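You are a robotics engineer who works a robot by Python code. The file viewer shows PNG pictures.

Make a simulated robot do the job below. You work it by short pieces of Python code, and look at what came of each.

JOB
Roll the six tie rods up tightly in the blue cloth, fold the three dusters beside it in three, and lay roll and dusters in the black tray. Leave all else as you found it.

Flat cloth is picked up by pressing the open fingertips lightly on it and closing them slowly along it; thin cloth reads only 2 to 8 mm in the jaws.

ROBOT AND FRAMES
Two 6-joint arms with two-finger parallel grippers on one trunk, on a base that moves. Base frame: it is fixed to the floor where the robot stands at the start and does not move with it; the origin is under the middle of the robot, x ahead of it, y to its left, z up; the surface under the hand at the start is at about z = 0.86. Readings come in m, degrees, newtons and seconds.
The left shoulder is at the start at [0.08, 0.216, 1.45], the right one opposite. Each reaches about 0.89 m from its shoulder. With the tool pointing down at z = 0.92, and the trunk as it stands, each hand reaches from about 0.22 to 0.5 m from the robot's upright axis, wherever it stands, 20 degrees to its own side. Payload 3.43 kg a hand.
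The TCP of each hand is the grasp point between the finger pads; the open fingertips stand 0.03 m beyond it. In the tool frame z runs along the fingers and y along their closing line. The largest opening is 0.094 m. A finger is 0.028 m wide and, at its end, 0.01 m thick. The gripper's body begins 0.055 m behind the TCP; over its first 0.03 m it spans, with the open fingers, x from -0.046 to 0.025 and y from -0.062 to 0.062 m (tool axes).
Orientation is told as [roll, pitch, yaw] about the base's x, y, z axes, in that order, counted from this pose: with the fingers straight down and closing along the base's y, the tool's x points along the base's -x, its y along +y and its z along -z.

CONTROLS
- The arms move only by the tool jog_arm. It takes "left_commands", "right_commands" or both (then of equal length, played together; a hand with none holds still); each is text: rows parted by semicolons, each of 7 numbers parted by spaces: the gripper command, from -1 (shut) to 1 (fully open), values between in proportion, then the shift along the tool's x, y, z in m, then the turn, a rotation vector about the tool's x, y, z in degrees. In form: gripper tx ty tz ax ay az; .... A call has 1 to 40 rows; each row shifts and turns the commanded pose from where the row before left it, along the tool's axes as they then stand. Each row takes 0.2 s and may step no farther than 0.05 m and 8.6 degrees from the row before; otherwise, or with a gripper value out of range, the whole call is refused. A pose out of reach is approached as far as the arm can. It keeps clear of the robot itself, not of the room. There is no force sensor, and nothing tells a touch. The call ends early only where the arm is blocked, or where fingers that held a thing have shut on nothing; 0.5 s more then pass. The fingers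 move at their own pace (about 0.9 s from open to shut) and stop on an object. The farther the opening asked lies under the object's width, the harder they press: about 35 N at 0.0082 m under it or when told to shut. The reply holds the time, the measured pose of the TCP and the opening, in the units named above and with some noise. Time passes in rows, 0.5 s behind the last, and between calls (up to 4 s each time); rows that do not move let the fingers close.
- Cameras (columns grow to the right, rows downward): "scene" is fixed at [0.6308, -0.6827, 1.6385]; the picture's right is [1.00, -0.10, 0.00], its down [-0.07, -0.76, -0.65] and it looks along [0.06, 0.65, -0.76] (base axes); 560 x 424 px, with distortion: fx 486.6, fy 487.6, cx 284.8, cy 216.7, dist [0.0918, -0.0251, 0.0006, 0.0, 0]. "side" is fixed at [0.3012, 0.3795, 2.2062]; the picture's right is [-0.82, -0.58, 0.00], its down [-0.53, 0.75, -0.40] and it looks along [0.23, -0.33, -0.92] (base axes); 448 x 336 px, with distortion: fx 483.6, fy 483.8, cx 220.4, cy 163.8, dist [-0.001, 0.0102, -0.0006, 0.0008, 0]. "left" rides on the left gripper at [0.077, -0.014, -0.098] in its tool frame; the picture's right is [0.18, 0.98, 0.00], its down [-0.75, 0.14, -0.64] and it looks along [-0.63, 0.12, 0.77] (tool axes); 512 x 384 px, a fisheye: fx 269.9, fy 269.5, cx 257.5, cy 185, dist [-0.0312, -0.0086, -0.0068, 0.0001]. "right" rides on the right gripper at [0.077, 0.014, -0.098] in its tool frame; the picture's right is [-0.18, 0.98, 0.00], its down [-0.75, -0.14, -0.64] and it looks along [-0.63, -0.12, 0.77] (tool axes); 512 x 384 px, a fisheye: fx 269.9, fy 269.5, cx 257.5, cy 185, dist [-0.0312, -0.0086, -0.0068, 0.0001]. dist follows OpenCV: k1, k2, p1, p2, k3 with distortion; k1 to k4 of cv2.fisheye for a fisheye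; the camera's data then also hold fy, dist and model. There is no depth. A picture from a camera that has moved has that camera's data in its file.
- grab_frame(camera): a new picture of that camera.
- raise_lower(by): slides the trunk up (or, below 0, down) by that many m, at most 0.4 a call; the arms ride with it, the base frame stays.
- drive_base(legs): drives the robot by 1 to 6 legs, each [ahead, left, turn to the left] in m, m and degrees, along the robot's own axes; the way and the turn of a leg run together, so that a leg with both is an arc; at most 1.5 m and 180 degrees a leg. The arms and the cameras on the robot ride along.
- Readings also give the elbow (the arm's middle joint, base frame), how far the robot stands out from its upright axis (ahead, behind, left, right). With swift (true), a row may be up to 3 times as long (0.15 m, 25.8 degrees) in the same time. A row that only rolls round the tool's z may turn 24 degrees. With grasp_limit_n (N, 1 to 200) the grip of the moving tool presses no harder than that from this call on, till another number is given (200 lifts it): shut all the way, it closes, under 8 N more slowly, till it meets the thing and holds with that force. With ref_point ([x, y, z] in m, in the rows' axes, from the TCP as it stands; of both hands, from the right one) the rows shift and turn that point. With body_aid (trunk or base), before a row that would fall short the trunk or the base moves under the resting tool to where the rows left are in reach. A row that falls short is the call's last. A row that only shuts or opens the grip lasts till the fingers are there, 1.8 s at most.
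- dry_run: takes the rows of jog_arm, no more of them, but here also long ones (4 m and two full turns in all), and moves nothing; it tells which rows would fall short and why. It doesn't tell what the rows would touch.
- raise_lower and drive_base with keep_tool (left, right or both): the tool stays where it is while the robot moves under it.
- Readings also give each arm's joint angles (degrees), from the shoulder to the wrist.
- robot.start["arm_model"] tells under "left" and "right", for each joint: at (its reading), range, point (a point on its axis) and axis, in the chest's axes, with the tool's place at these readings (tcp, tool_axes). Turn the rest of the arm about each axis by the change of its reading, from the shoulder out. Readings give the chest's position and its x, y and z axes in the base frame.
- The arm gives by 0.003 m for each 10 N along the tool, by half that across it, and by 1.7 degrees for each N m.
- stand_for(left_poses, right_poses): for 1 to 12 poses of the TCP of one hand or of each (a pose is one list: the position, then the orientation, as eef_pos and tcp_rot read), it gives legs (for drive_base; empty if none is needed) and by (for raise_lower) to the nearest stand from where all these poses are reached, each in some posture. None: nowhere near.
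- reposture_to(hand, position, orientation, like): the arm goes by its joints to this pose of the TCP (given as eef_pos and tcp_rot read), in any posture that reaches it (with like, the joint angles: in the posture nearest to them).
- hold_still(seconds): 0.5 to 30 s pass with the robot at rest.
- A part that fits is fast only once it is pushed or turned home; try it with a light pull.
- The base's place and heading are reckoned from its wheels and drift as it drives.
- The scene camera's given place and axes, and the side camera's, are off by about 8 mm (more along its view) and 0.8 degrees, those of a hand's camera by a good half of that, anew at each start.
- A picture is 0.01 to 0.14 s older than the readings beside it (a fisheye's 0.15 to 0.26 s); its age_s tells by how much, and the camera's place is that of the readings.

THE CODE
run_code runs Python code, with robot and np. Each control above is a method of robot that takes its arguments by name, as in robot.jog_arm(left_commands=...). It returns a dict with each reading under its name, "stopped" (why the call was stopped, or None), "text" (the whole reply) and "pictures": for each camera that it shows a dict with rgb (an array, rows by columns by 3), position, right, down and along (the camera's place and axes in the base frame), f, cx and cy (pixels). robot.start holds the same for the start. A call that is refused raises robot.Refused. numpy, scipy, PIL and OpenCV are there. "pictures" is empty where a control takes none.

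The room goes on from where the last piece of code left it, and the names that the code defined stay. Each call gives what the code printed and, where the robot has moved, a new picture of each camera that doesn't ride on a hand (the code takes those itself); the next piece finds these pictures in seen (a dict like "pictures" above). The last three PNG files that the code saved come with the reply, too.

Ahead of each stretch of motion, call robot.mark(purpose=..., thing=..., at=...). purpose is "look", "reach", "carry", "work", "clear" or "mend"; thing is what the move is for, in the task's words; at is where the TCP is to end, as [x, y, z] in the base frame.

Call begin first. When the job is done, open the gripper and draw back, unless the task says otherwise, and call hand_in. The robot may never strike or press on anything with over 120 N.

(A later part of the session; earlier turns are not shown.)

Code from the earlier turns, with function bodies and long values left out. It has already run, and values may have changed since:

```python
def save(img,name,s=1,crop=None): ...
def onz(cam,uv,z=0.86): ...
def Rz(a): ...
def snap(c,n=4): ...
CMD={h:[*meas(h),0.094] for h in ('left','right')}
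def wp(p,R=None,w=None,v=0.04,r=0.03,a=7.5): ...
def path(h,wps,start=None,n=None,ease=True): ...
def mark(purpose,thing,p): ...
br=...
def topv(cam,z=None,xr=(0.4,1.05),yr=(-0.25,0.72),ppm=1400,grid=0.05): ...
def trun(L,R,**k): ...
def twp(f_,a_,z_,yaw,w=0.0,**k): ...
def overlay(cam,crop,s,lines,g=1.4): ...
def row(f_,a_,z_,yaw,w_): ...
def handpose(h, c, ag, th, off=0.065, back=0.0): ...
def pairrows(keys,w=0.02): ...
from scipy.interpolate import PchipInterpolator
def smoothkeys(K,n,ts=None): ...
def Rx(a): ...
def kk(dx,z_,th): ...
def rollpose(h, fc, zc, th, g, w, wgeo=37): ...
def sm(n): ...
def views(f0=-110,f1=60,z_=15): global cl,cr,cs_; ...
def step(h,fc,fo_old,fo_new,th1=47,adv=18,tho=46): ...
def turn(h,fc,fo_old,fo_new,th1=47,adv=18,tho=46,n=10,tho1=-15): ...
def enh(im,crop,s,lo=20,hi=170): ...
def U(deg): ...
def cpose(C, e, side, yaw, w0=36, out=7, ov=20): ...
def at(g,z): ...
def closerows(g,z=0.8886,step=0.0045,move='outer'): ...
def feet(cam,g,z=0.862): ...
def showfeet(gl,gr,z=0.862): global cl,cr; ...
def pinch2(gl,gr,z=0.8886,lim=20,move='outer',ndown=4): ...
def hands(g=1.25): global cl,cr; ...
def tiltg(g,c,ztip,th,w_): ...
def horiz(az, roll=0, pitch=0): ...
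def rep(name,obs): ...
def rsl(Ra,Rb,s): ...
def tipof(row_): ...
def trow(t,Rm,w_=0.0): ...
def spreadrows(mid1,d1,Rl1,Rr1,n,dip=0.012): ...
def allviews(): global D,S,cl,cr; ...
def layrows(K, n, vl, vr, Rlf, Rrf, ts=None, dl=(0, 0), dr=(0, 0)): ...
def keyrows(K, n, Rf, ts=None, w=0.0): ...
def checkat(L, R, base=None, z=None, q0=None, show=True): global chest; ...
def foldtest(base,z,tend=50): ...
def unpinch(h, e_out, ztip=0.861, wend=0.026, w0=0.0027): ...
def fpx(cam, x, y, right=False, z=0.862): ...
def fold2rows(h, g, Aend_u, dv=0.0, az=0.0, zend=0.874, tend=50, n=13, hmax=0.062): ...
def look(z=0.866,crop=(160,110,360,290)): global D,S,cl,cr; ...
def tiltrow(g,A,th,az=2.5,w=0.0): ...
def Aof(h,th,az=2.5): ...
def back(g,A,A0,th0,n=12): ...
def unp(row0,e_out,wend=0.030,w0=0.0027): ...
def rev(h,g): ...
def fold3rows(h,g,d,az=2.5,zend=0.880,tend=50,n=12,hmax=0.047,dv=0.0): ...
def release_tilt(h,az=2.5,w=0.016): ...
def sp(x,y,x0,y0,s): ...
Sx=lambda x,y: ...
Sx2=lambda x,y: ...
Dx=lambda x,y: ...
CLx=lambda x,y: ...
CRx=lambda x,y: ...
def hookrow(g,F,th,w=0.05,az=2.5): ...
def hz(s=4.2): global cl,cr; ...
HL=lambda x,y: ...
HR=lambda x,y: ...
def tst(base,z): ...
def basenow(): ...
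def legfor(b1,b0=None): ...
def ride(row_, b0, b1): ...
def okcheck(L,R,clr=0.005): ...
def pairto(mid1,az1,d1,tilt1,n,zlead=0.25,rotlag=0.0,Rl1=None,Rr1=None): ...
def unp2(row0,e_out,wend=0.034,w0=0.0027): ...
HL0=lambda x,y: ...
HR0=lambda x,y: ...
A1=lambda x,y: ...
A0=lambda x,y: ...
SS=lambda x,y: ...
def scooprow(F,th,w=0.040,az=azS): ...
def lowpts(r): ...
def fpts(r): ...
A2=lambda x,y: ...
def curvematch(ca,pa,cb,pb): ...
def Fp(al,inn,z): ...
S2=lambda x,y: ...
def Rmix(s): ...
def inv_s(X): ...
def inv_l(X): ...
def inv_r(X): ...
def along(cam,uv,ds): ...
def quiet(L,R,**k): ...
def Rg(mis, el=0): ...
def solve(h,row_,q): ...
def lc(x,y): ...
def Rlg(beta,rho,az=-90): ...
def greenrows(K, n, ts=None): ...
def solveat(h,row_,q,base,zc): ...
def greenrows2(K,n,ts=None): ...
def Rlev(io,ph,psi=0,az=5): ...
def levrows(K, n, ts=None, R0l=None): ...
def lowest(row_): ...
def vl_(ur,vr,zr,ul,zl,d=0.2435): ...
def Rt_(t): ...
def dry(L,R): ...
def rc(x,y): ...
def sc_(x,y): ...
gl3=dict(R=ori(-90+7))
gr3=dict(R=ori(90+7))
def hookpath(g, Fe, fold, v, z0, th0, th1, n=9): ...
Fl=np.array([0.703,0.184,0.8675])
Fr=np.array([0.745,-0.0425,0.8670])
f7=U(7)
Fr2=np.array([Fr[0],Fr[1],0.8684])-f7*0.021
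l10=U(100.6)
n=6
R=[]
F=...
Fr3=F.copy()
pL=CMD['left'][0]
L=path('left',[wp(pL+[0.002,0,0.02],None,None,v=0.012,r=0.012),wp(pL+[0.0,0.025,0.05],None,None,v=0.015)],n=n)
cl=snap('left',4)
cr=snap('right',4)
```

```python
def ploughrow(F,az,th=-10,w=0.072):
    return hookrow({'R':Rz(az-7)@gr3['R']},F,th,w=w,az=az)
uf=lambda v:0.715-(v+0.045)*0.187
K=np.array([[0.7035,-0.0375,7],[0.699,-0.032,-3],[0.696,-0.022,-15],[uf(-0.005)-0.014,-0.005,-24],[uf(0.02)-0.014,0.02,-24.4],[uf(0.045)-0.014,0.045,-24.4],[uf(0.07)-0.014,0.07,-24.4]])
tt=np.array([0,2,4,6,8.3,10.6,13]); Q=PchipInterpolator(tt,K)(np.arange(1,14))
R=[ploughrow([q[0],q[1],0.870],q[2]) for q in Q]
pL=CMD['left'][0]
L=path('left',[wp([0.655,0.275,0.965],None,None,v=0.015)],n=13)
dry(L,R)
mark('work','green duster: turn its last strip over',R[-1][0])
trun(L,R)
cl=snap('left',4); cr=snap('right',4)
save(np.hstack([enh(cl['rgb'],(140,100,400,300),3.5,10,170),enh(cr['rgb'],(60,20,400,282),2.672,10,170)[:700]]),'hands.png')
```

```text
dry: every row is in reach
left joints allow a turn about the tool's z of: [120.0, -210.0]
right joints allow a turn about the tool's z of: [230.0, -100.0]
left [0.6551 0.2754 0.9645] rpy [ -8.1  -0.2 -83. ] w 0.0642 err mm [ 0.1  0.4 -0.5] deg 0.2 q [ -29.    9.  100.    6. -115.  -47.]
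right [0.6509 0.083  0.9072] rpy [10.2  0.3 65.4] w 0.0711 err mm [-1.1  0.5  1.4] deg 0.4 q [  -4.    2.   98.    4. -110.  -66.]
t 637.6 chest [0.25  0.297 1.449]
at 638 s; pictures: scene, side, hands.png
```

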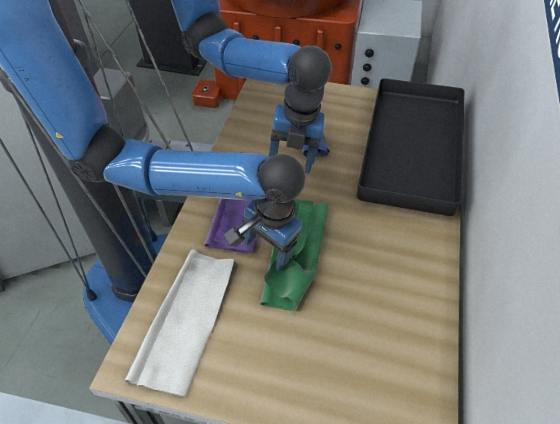

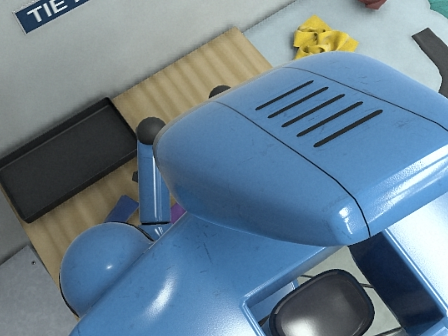

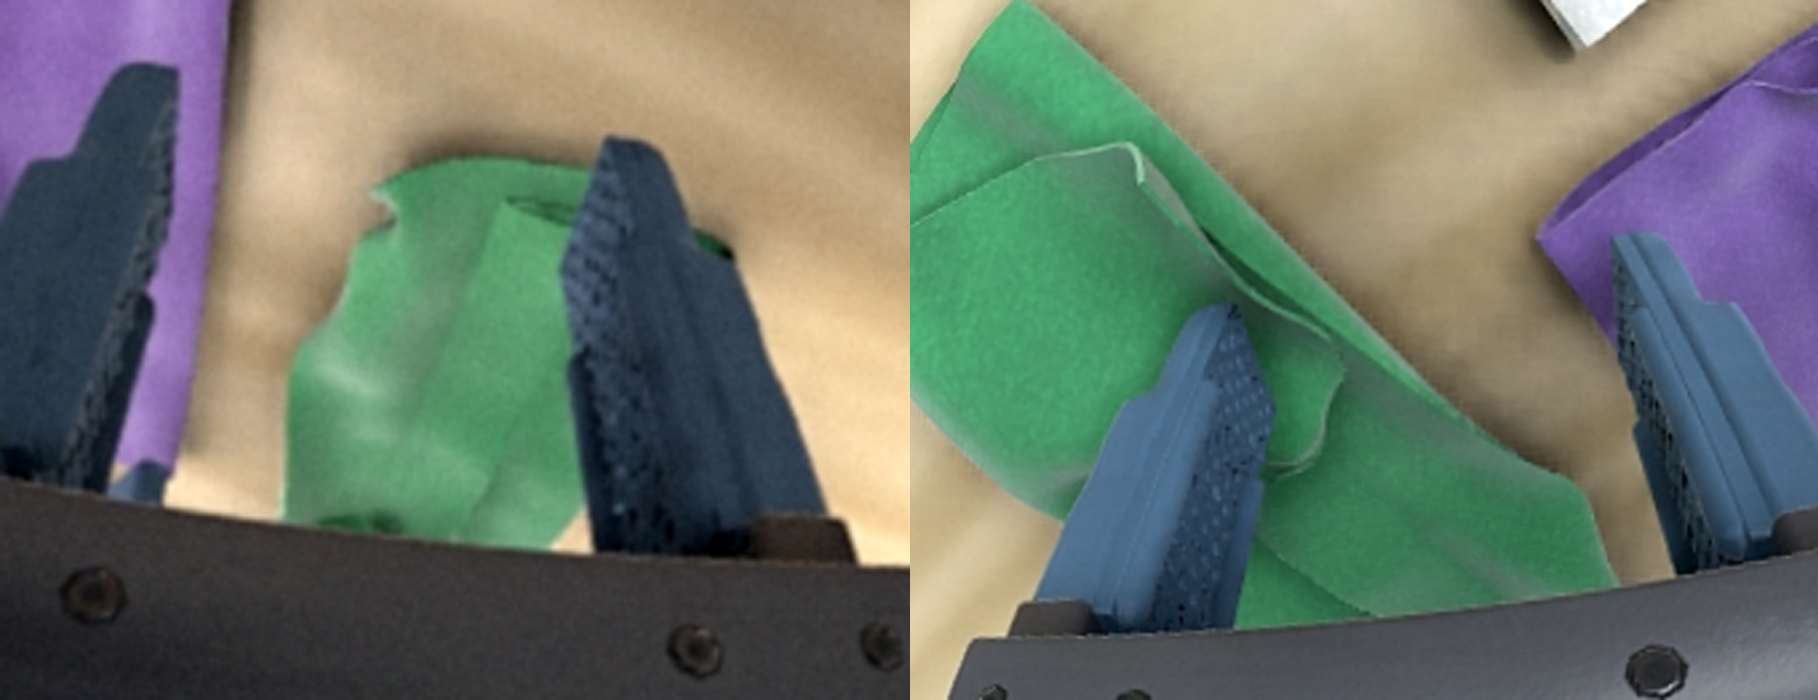

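```python
S=snap('scene',6); cl=snap('left',4); cr=snap('right',4)
save(enh(S['rgb'],(230,180,360,330),7,10,200),'s.png')
save(np.hstack([br(cl['rgb'],1.3),br(cr['rgb'],1.3)]),'hands.png',1.8)
kw=dict(xr=(.56,.96),yr=(-.12,.32),ppm=2000)
save(topv(S,0.866,**kw),'top.png')
```

```text
at 638 s; pictures: s.png, hands.png, top.png
```

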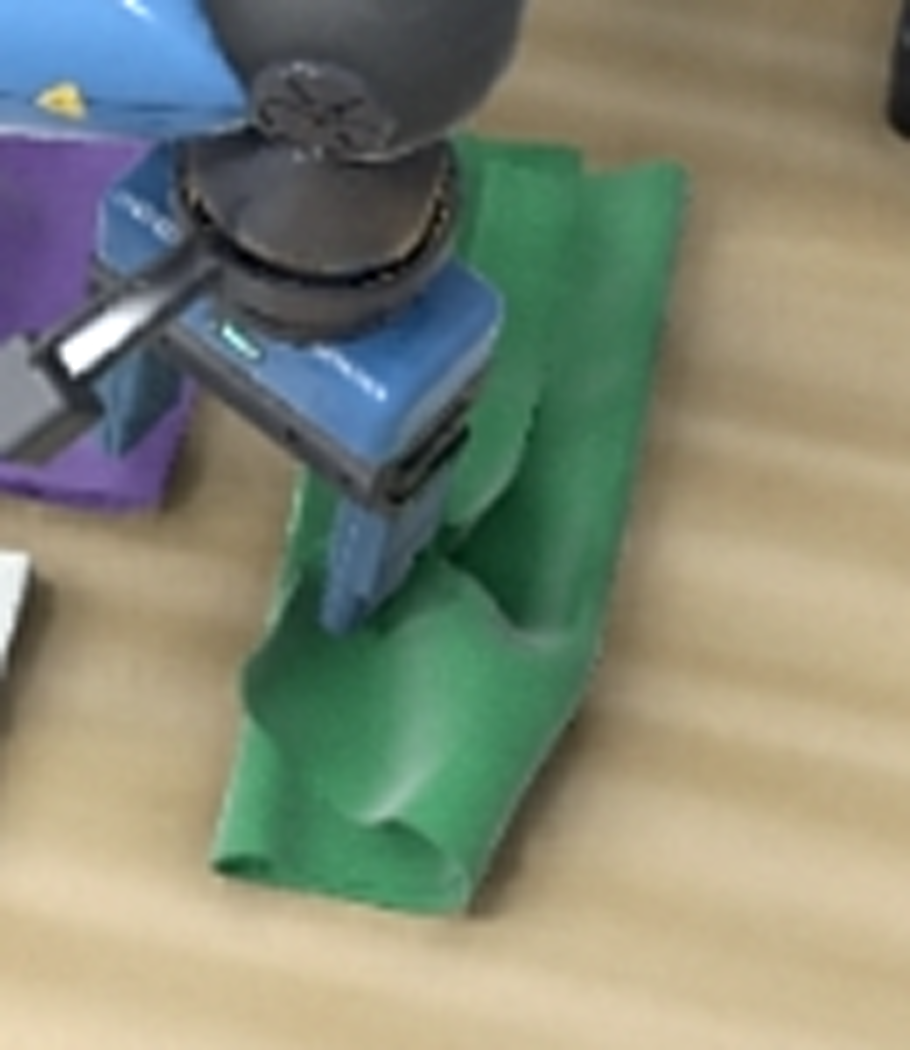

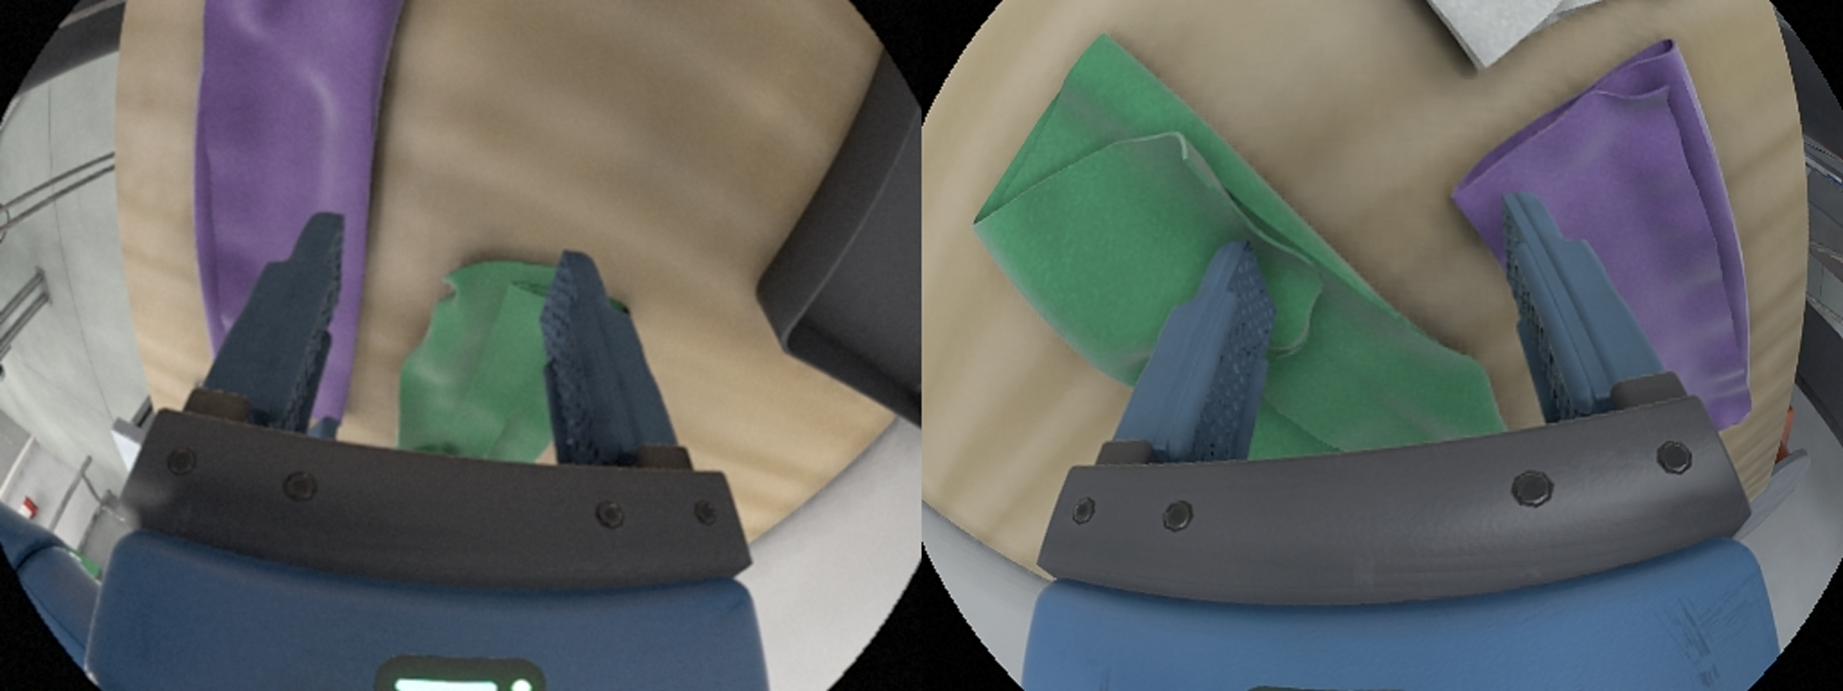

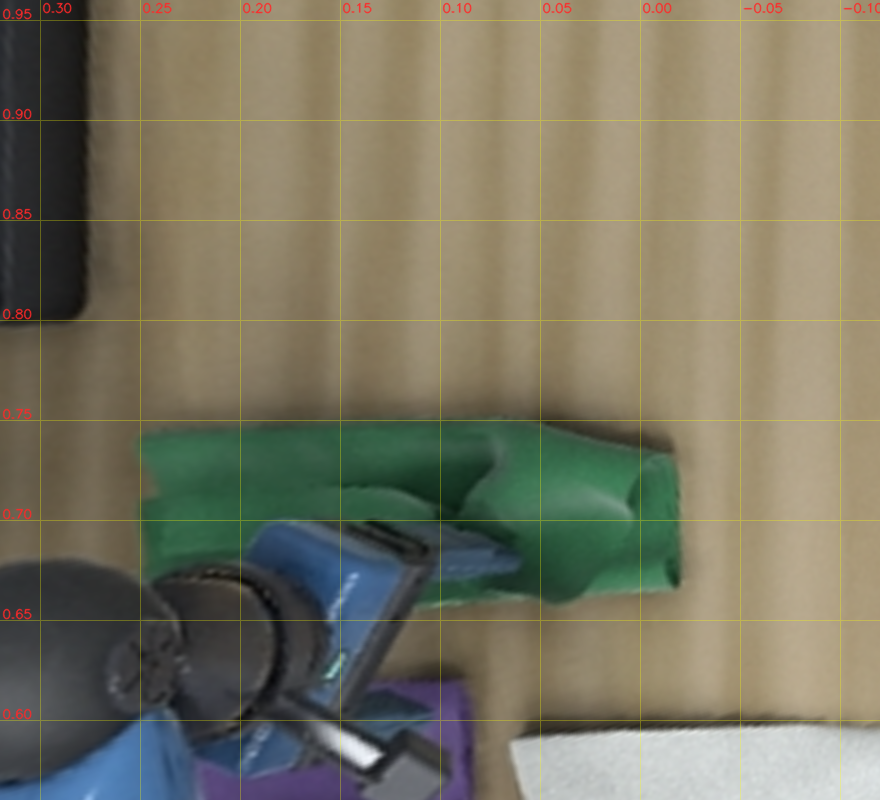

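```python
save(enh(cr['rgb'],(20,10,340,260),4.5,20,190),'r.png')
save(enh(cl['rgb'],(200,130,370,270),6,20,170),'l.png')
```

```text
at 638 s; pictures: r.png, l.png
```

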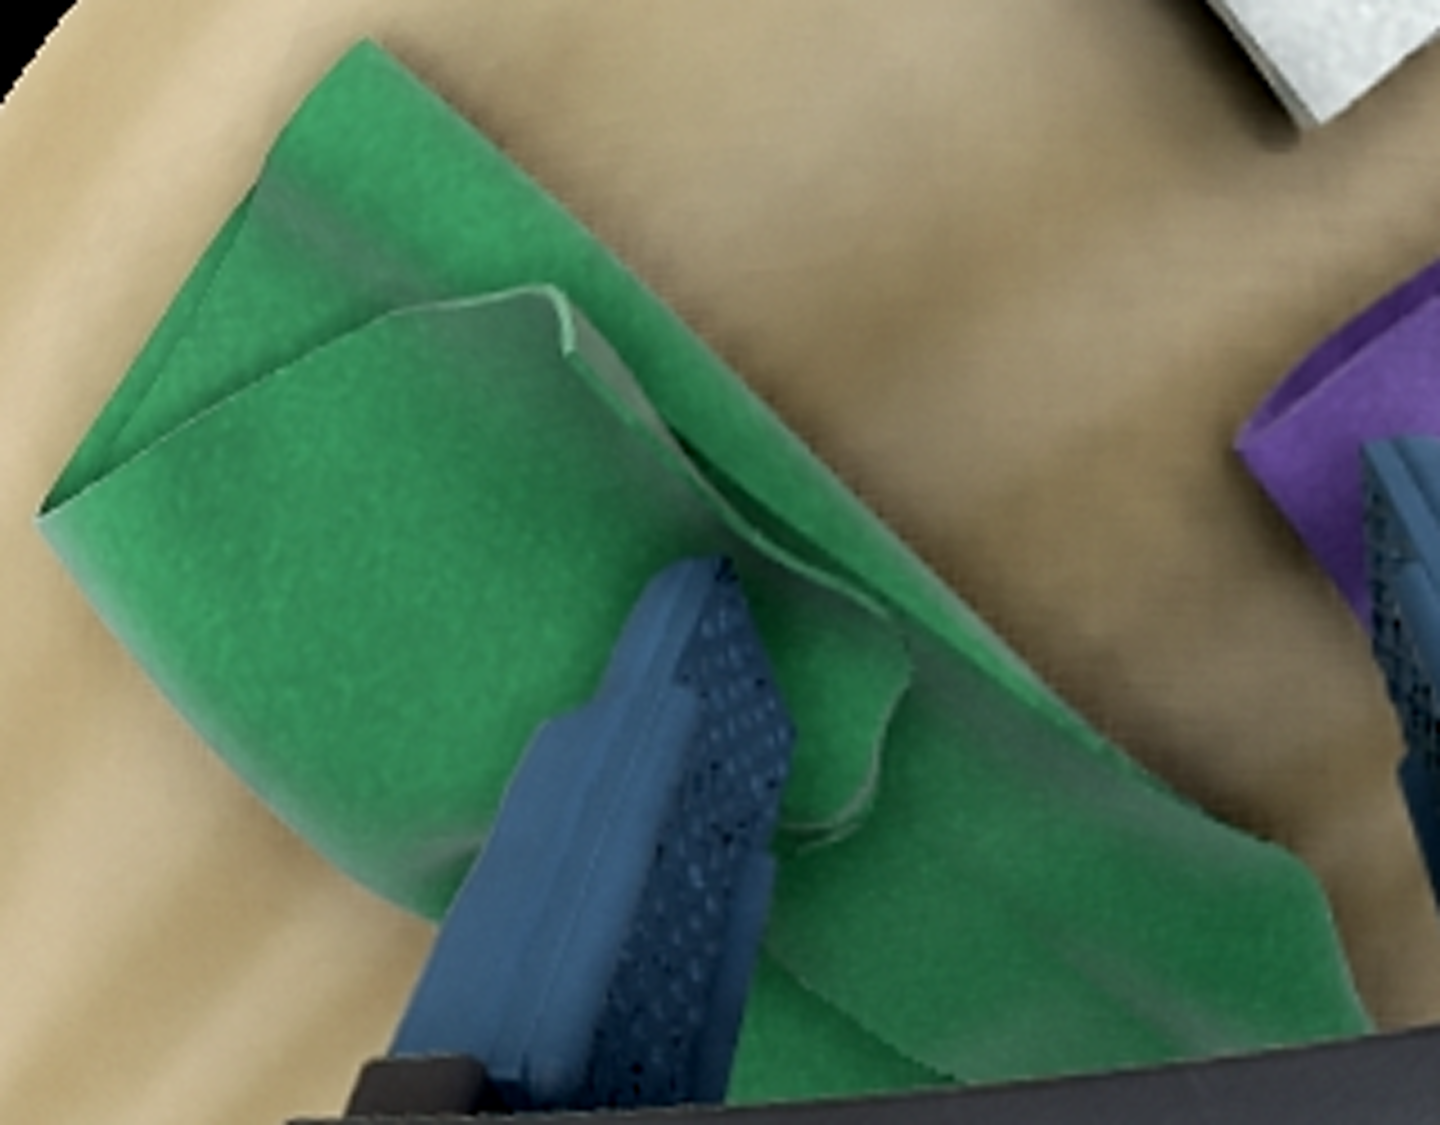

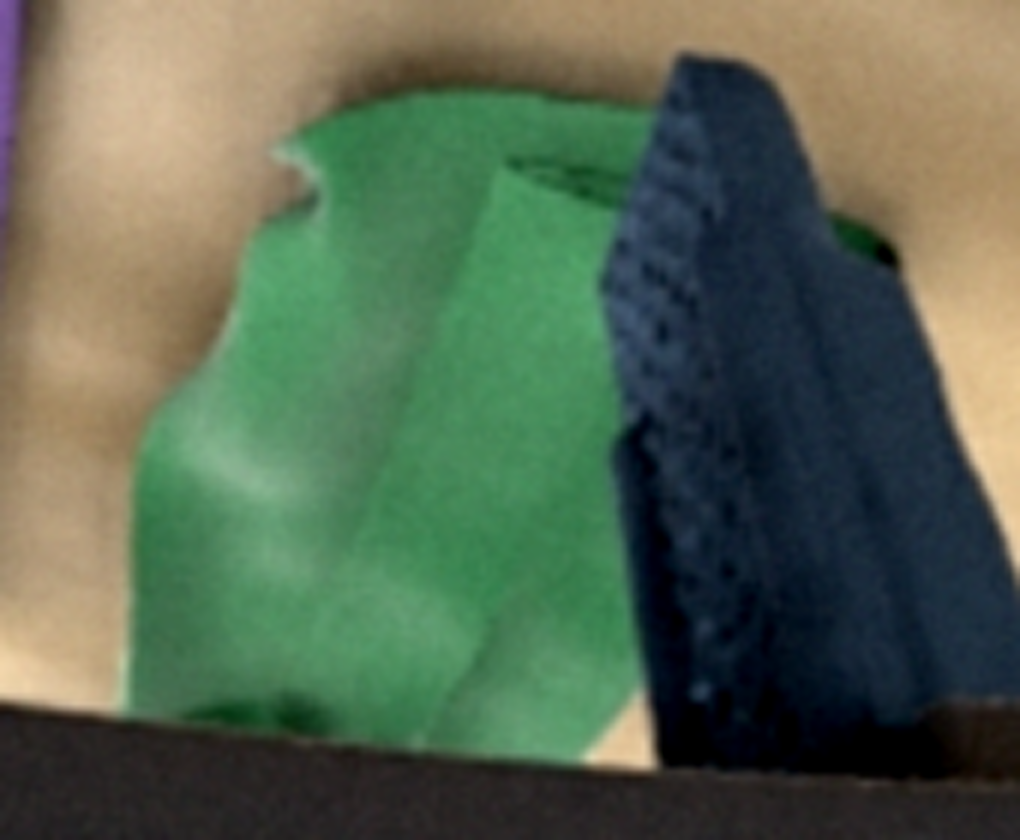

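```python
for nm,(x,y) in dict(foldL=(505,168),fold2=(345,570),edge1=(610,425),edge2=(490,610),edge3=(430,740),farL=(895,265),far2=(640,690),far3=(585,760),nearL=(275,152),near2=(130,500),near3=(125,700),innerEnd=(500,92)).items():
    print(nm,onz(cl,sp(x,y,200,130,6),0.867).round(3))
for nm,(x,y) in dict(nearR=(368,40),farR=(38,518),corner=(570,350),e2=(900,630),e3=(790,830),e4=(780,960),e5=(960,1080),near2=(1100,745),near3=(1300,860),far2=(435,915)).items():
    print('R',nm,onz(cr,sp(x,y,20,10,4.5),0.867).round(3))
T0=np.array([0.66,0.03,0.88])
rep('corner',[(cr,sp(570,350,20,10,4.5)),(S,sp(245,690,230,180,7))])
rep('corner b',[(cr,sp(570,350,20,10,4.5)),(S,sp(365,822,230,180,7))])
rep('farR',[(cr,sp(38,518,20,10,4.5)),(S,sp(470,890,230,180,7))])
rep('nearR',[(cr,sp(368,40,20,10,4.5)),(S,sp(213,862,230,180,7))])
```

```text
foldL [0.683 0.233 0.867]
fold2 [0.687 0.142 0.867]
edge1 [0.716 0.194 0.867]
edge2 [0.715 0.144 0.867]
edge3 [0.718 0.101 0.867]
farL [0.742 0.241 0.867]
far2 [0.749 0.134 0.867]
far3 [0.749 0.109 0.867]
nearL [0.651 0.223 0.867]
near2 [0.647 0.142 0.867]
near3 [0.658 0.083 0.867]
innerEnd [0.678 0.245 0.867]
R nearR [ 0.663 -0.016  0.867]
R farR [ 0.742 -0.016  0.867]
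R corner [0.672 0.029 0.867]
R e2 [0.667 0.083 0.867]
R e3 [0.699 0.097 0.867]
R e4 [0.718 0.114 0.867]
R e5 [0.717 0.157 0.867]
R near2 [0.658 0.115 0.867]
R near3 [0.647 0.155 0.867]
R far2 [0.751 0.071 0.867]
corner [0.665 0.026 0.884] dist 0.007 [array([ 0.2, -3.3]), array([ 0.7, -0.4])]
corner b [0.692 0.034 0.811] dist 0.076 [array([-0.2,  2.4]), array([-0.7,  0.5])]
farR [ 0.734 -0.014  0.876] dist 0.087 [array([-0. , -0.7]), array([ 0.2, -0.1])]
nearR [ 0.665 -0.017  0.865] dist 0.049 [array([-0.6,  1.7]), array([-0.5,  0.2])]
at 638 s; pictures: none, as the robot has not moved
```

```python
gl4={'R':Rz(-4)@gl3['R']}
Fp=np.array([0.727,0.214,0.8635])
pin=hookrow(gl4,Fp,-8,w=0.064,az=3)
L=path('left',[wp(pin[0]+[0,0.003,0.022],pin[1],0.064,v=0.025,r=0.015),wp(pin[0],pin[1],0.064,v=0.008)])
dry(L,None)
mark('mend','green duster: pin its left end',pin[0])
trun(L,None)
K=np.array([[0.6795,0.07,0.870,-24.4],[0.681,0.058,0.8685,-20],[0.684,0.042,0.8672,-13],[0.687,0.028,0.867,-7]])
Q=PchipInterpolator([0,2,4.5,7],K)(np.arange(1,8))
R=[ploughrow(q[:3],q[3]) for q in Q]
dry(None,R)
mark('mend','green duster: draw the pleat out',R[-1][0])
trun(None,R)
S=snap('scene',5); cl=snap('left',4); cr=snap('right',4)
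save(enh(S['rgb'],(230,180,360,330),7,10,200),'s.png')
save(np.hstack([br(cl['rgb'],1.3),br(cr['rgb'],1.3)]),'hands.png',1.8)
```

```text
dry: every row is in reach
left joints allow a turn about the tool's z of: [120.0, -220.0]
left [0.6988 0.2128 0.8982] rpy [ -8.   -0.1 -87.1] w 0.0642 err mm [-0.8  0.2  0.5] deg 0.2 q [-33.  20.  73.   5. -99. -49.]
right [0.6509 0.0827 0.9071] rpy [10.2  0.3 65.4] w 0.0711 err mm [-1.1  0.2  1.3] deg 0.4 q [  -3.    2.   98.    4. -110.  -66.]
t 639.3 chest [0.25  0.297 1.449]
dry: every row is in reach
right joints allow a turn about the tool's z of: [260.0, -80.0]
left [0.6988 0.213  0.8982] rpy [ -7.9  -0.1 -87.1] w 0.0642 err mm [-0.7  0.4  0.5] deg 0.2 q [-33.  20.  73.   5. -99. -49.]
right [0.6564 0.0321 0.9044] rpy [10.2  0.3 82.9] w 0.0711 err mm [-0.5  0.4  1.6] deg 0.4 q [   2.    4.   95.   -0. -110.  -90.]
t 641.1 chest [0.25  0.297 1.449]
at 641 s; pictures: scene, side, s.png, hands.png
```

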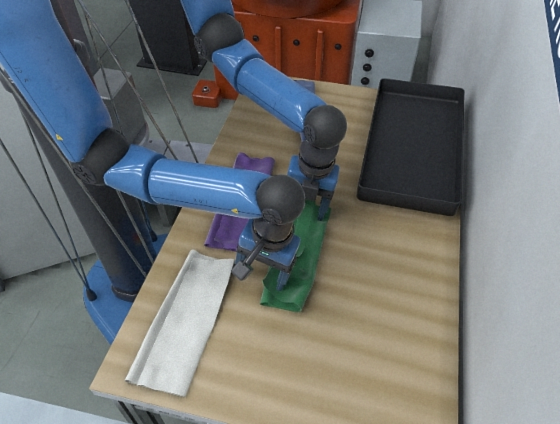

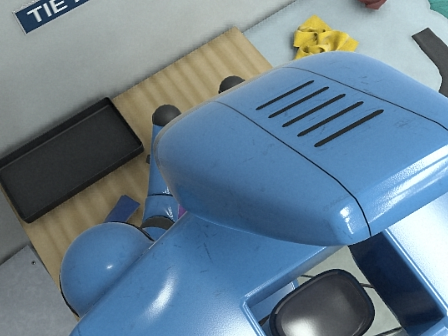

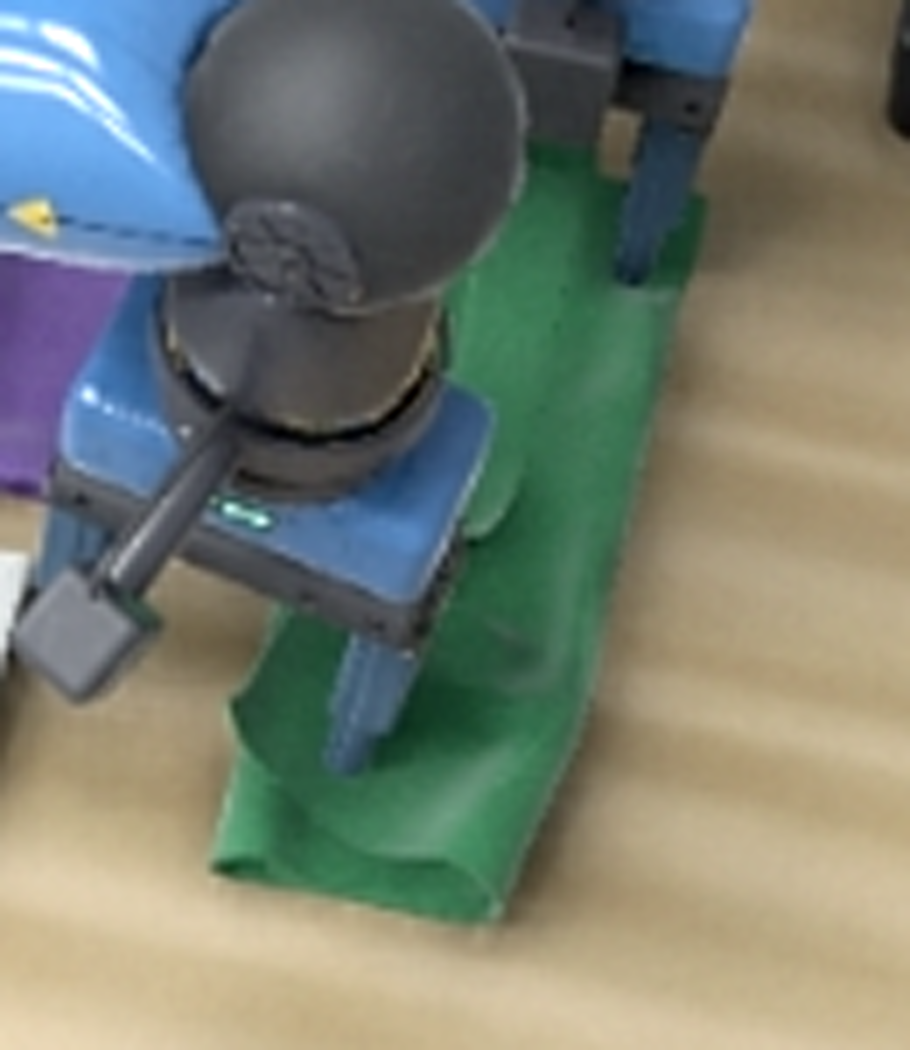

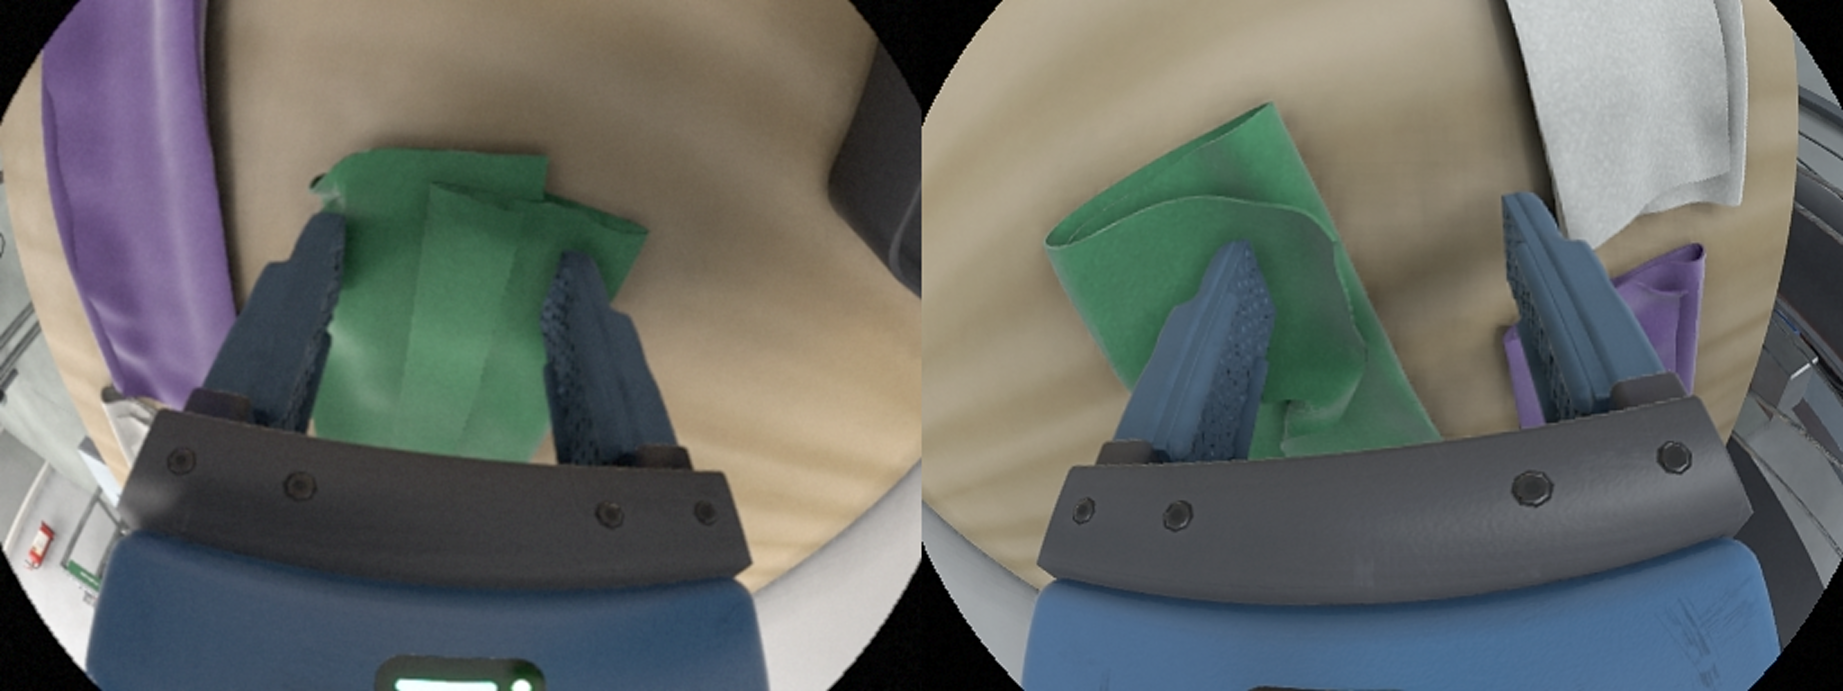

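```python
pin=hookrow(gl4,[0.727,0.214,0.8594],-8,w=0.064,az=3)
L=[hookrow(gl4,[0.727,0.214,0.861],-8,w=0.064,az=3),pin]+[pin]*7
K=np.array([[0.687,0.028,0.867,-7],[0.687,0.028,0.8617,-5],[0.6872,0.026,0.8615,-4],[0.689,0.013,0.8615,0],[0.691,0.001,0.8615,3]])
Q=PchipInterpolator([0,2,3,6,9],K)(np.arange(1,10))
R=[ploughrow(q[:3],q[3]) for q in Q]
dry(L,R)
mark('mend','green duster: draw the pleat out',R[-1][0])
trun(L,R)
S=snap('scene',5); cl=snap('left',4); cr=snap('right',4)
save(enh(S['rgb'],(230,180,360,330),7,10,200),'s.png')
save(np.hstack([br(cl['rgb'],1.3),br(cr['rgb'],1.3)]),'hands.png',1.8)
```

```text
dry: every row is in reach
left joints allow a turn about the tool's z of: [120.0, -220.0]
right joints allow a turn about the tool's z of: [270.0, -60.0]
left [0.699  0.2124 0.8973] rpy [ -7.4  -0.1 -86.9] w 0.0638 err mm [-0.5 -0.1  3.7] deg 0.6 q [-33.  20.  73.   5. -98. -49.]
right [0.6594 0.0001 0.9003] rpy [ 9.7  0.1 93.1] w 0.0711 err mm [-1.4  0.7  3. ] deg 0.3 q [   6.    5.   93.   -3. -108. -105.]
t 643.3 chest [0.249 0.298 1.449]
at 644 s; pictures: scene, side, s.png, hands.png
```

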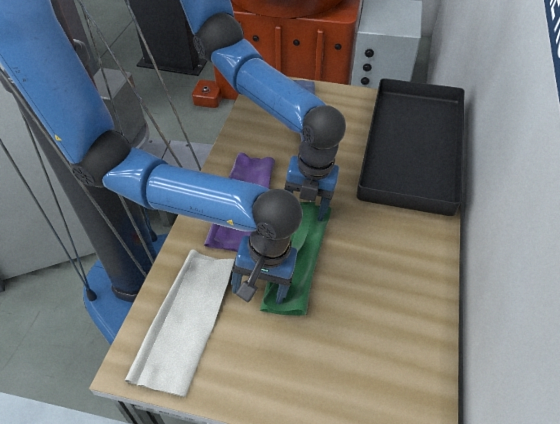

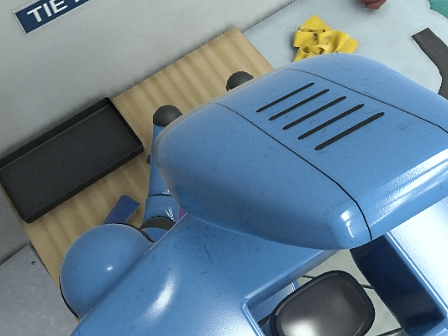

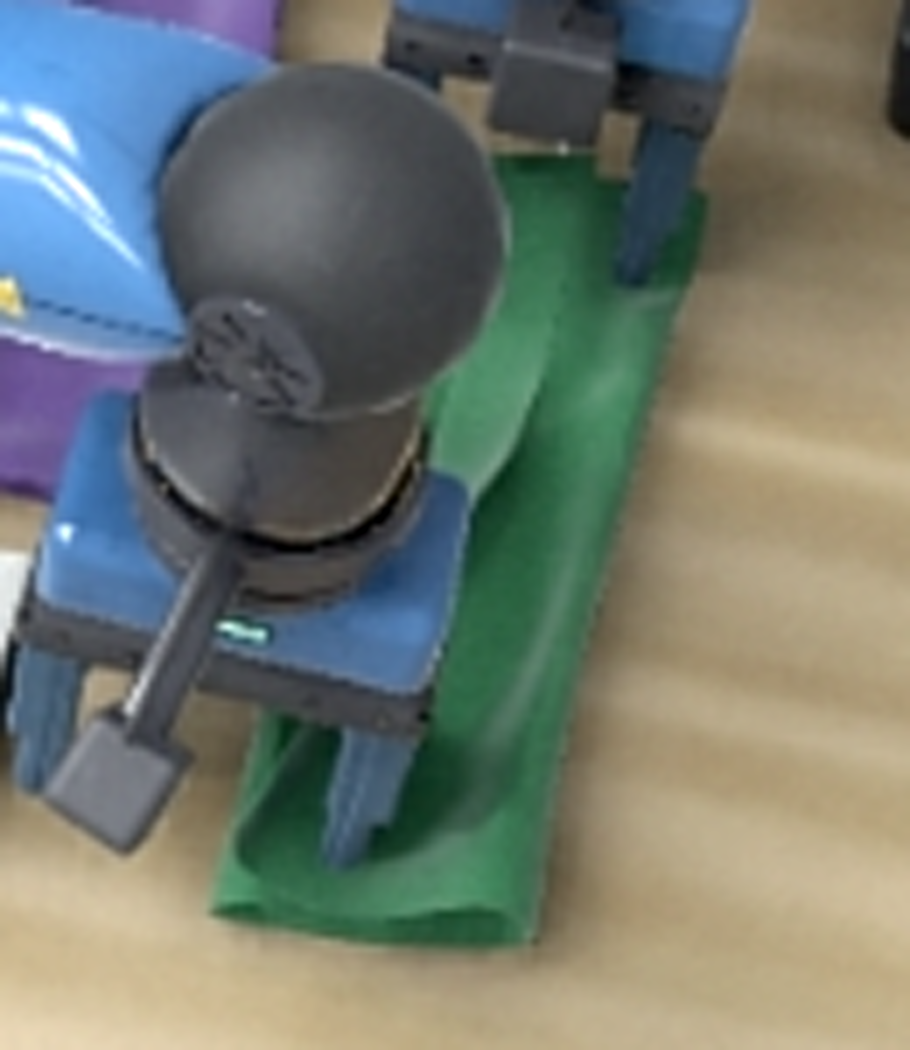

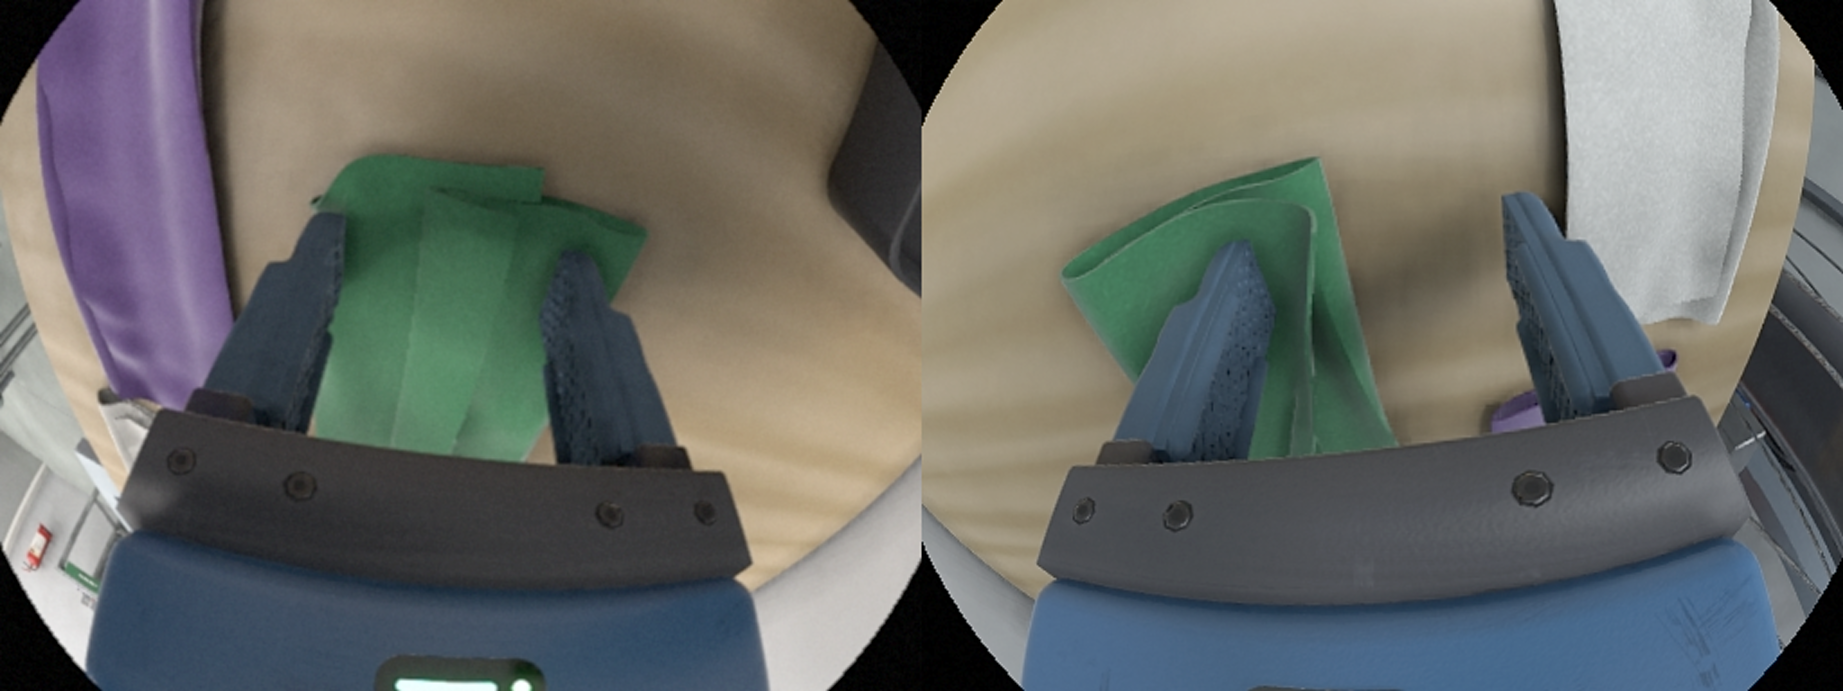

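```python
S=snap('scene',8); cl=snap('left',6)
a=topv(S,0.865,xr=(.62,.78),yr=(-.05,.27),ppm=4000,grid=0.02)
b=topv(cl,0.865,xr=(.62,.78),yr=(-.05,.27),ppm=4000,grid=0.02)
e=lambda x,lo,hi:(np.clip((x.astype(float)-lo)/(hi-lo),0,1)*255).astype(np.uint8)
save(np.vstack([e(a,10,180),e(b,10,150)]),'top.png')
save(enh(cl['rgb'],(160,70,380,270),5,20,150),'l.png')
```

```text
at 644 s; pictures: top.png, l.png
```

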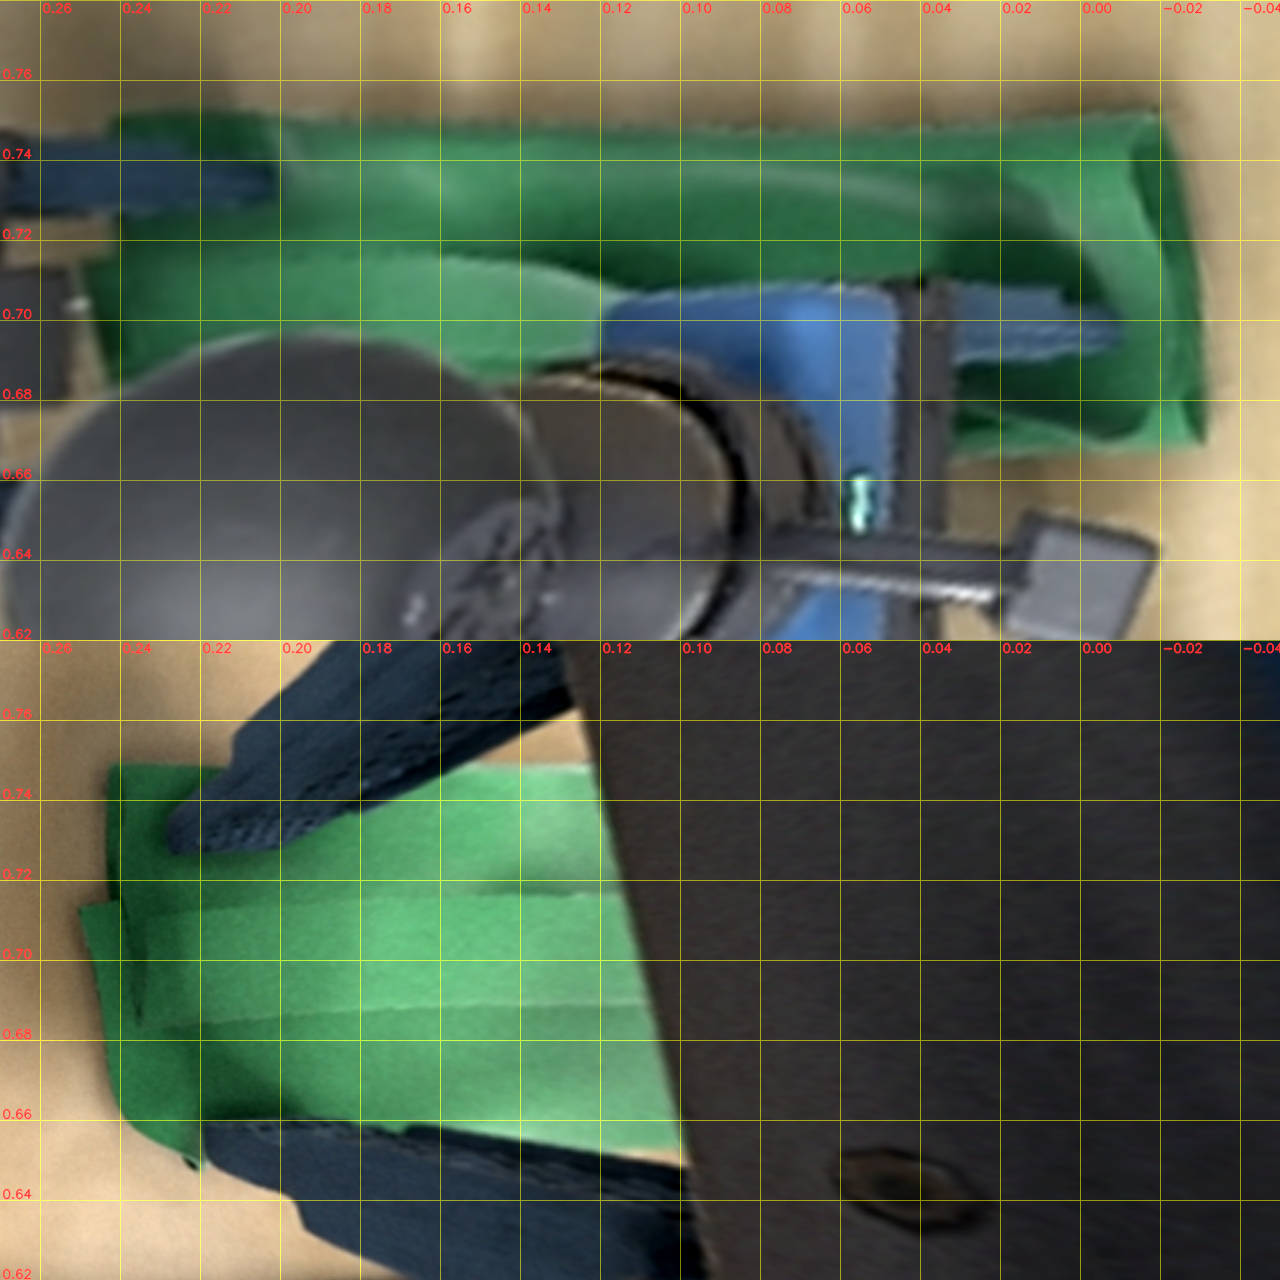

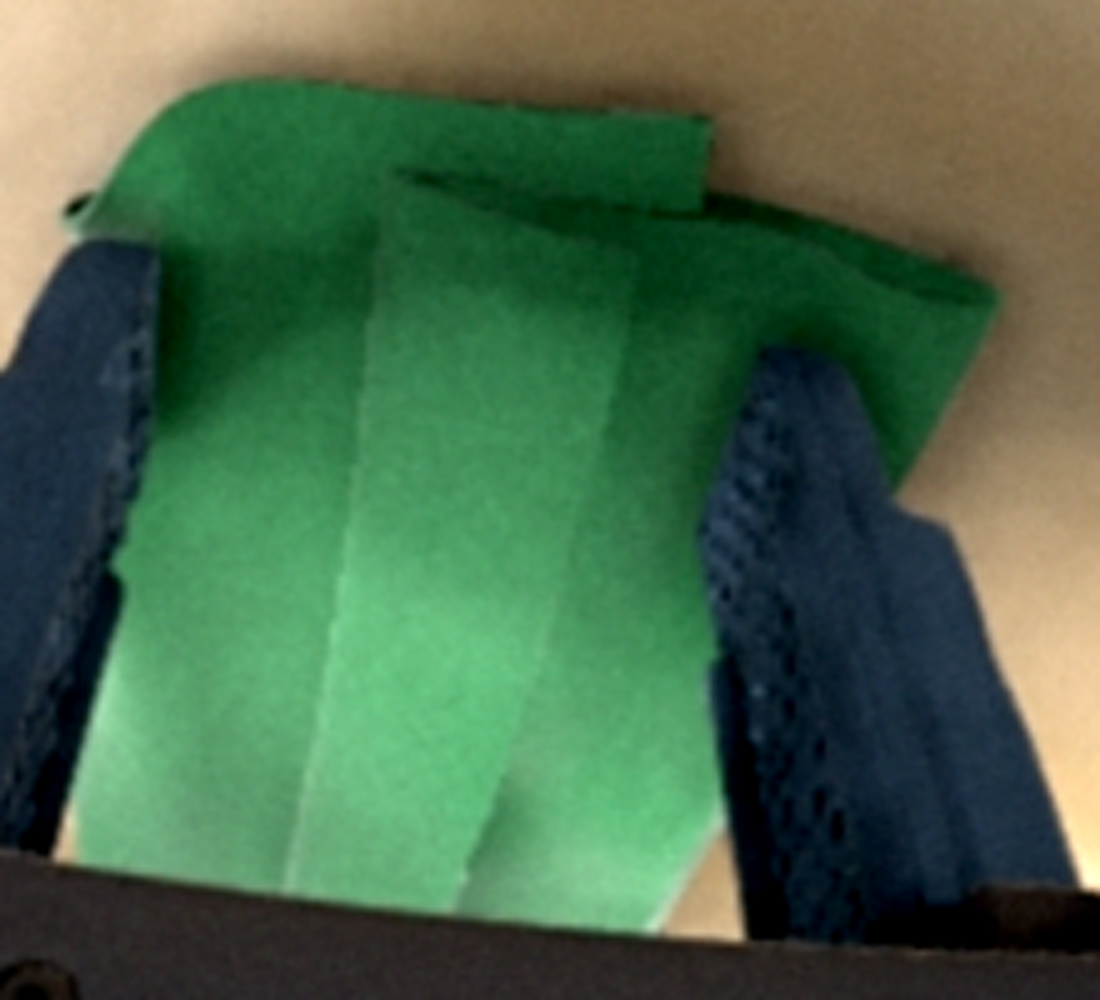

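```python
def lrow(F,th,az=3,w=0.064): return hookrow({'R':Rz(az-7)@gl3['R']},F,th,w=w,az=az)
K=np.array([[0.727,0.214,0.8594,-8],[0.727,0.212,0.868,-8],[0.729,0.185,0.873,-9],[0.728,0.156,0.870,-10],[0.722,0.148,0.8668,-11],[0.706,0.149,0.8668,-12],[0.688,0.153,0.867,-12]])
Q=PchipInterpolator([0,1.5,3.3,5,6.5,9,12],K)(np.arange(1,13))
L=[lrow(q[:3],q[3]) for q in Q]
dry(L,None)
mark('work','green duster: turn its last strip over',L[-1][0])
trun(L,None)
S=snap('scene',5); cl=snap('left',4); cr=snap('right',4)
save(enh(S['rgb'],(230,180,360,330),6,10,200),'s.png')
save(np.hstack([br(cl['rgb'],1.3),br(cr['rgb'],1.3)]),'hands.png',1.8)
```

```text
dry: every row is in reach
left joints allow a turn about the tool's z of: [130.0, -210.0]
left [0.6621 0.1523 0.9035] rpy [-11.9  -0.1 -87. ] w 0.0642 err mm [-0.9  0.6  0.5] deg 0.1 q [-40.  24.  67.   9. -99. -42.]
right [ 0.6601 -0.0001  0.9001] rpy [ 9.7  0.3 92.9] w 0.0711 err mm [-0.7  0.5  2.8] deg 0.4 q [   6.    5.   93.   -3. -108. -104.]
t 646.5 chest [0.25  0.298 1.449]
at 646 s; pictures: scene, side, s.png, hands.png
```

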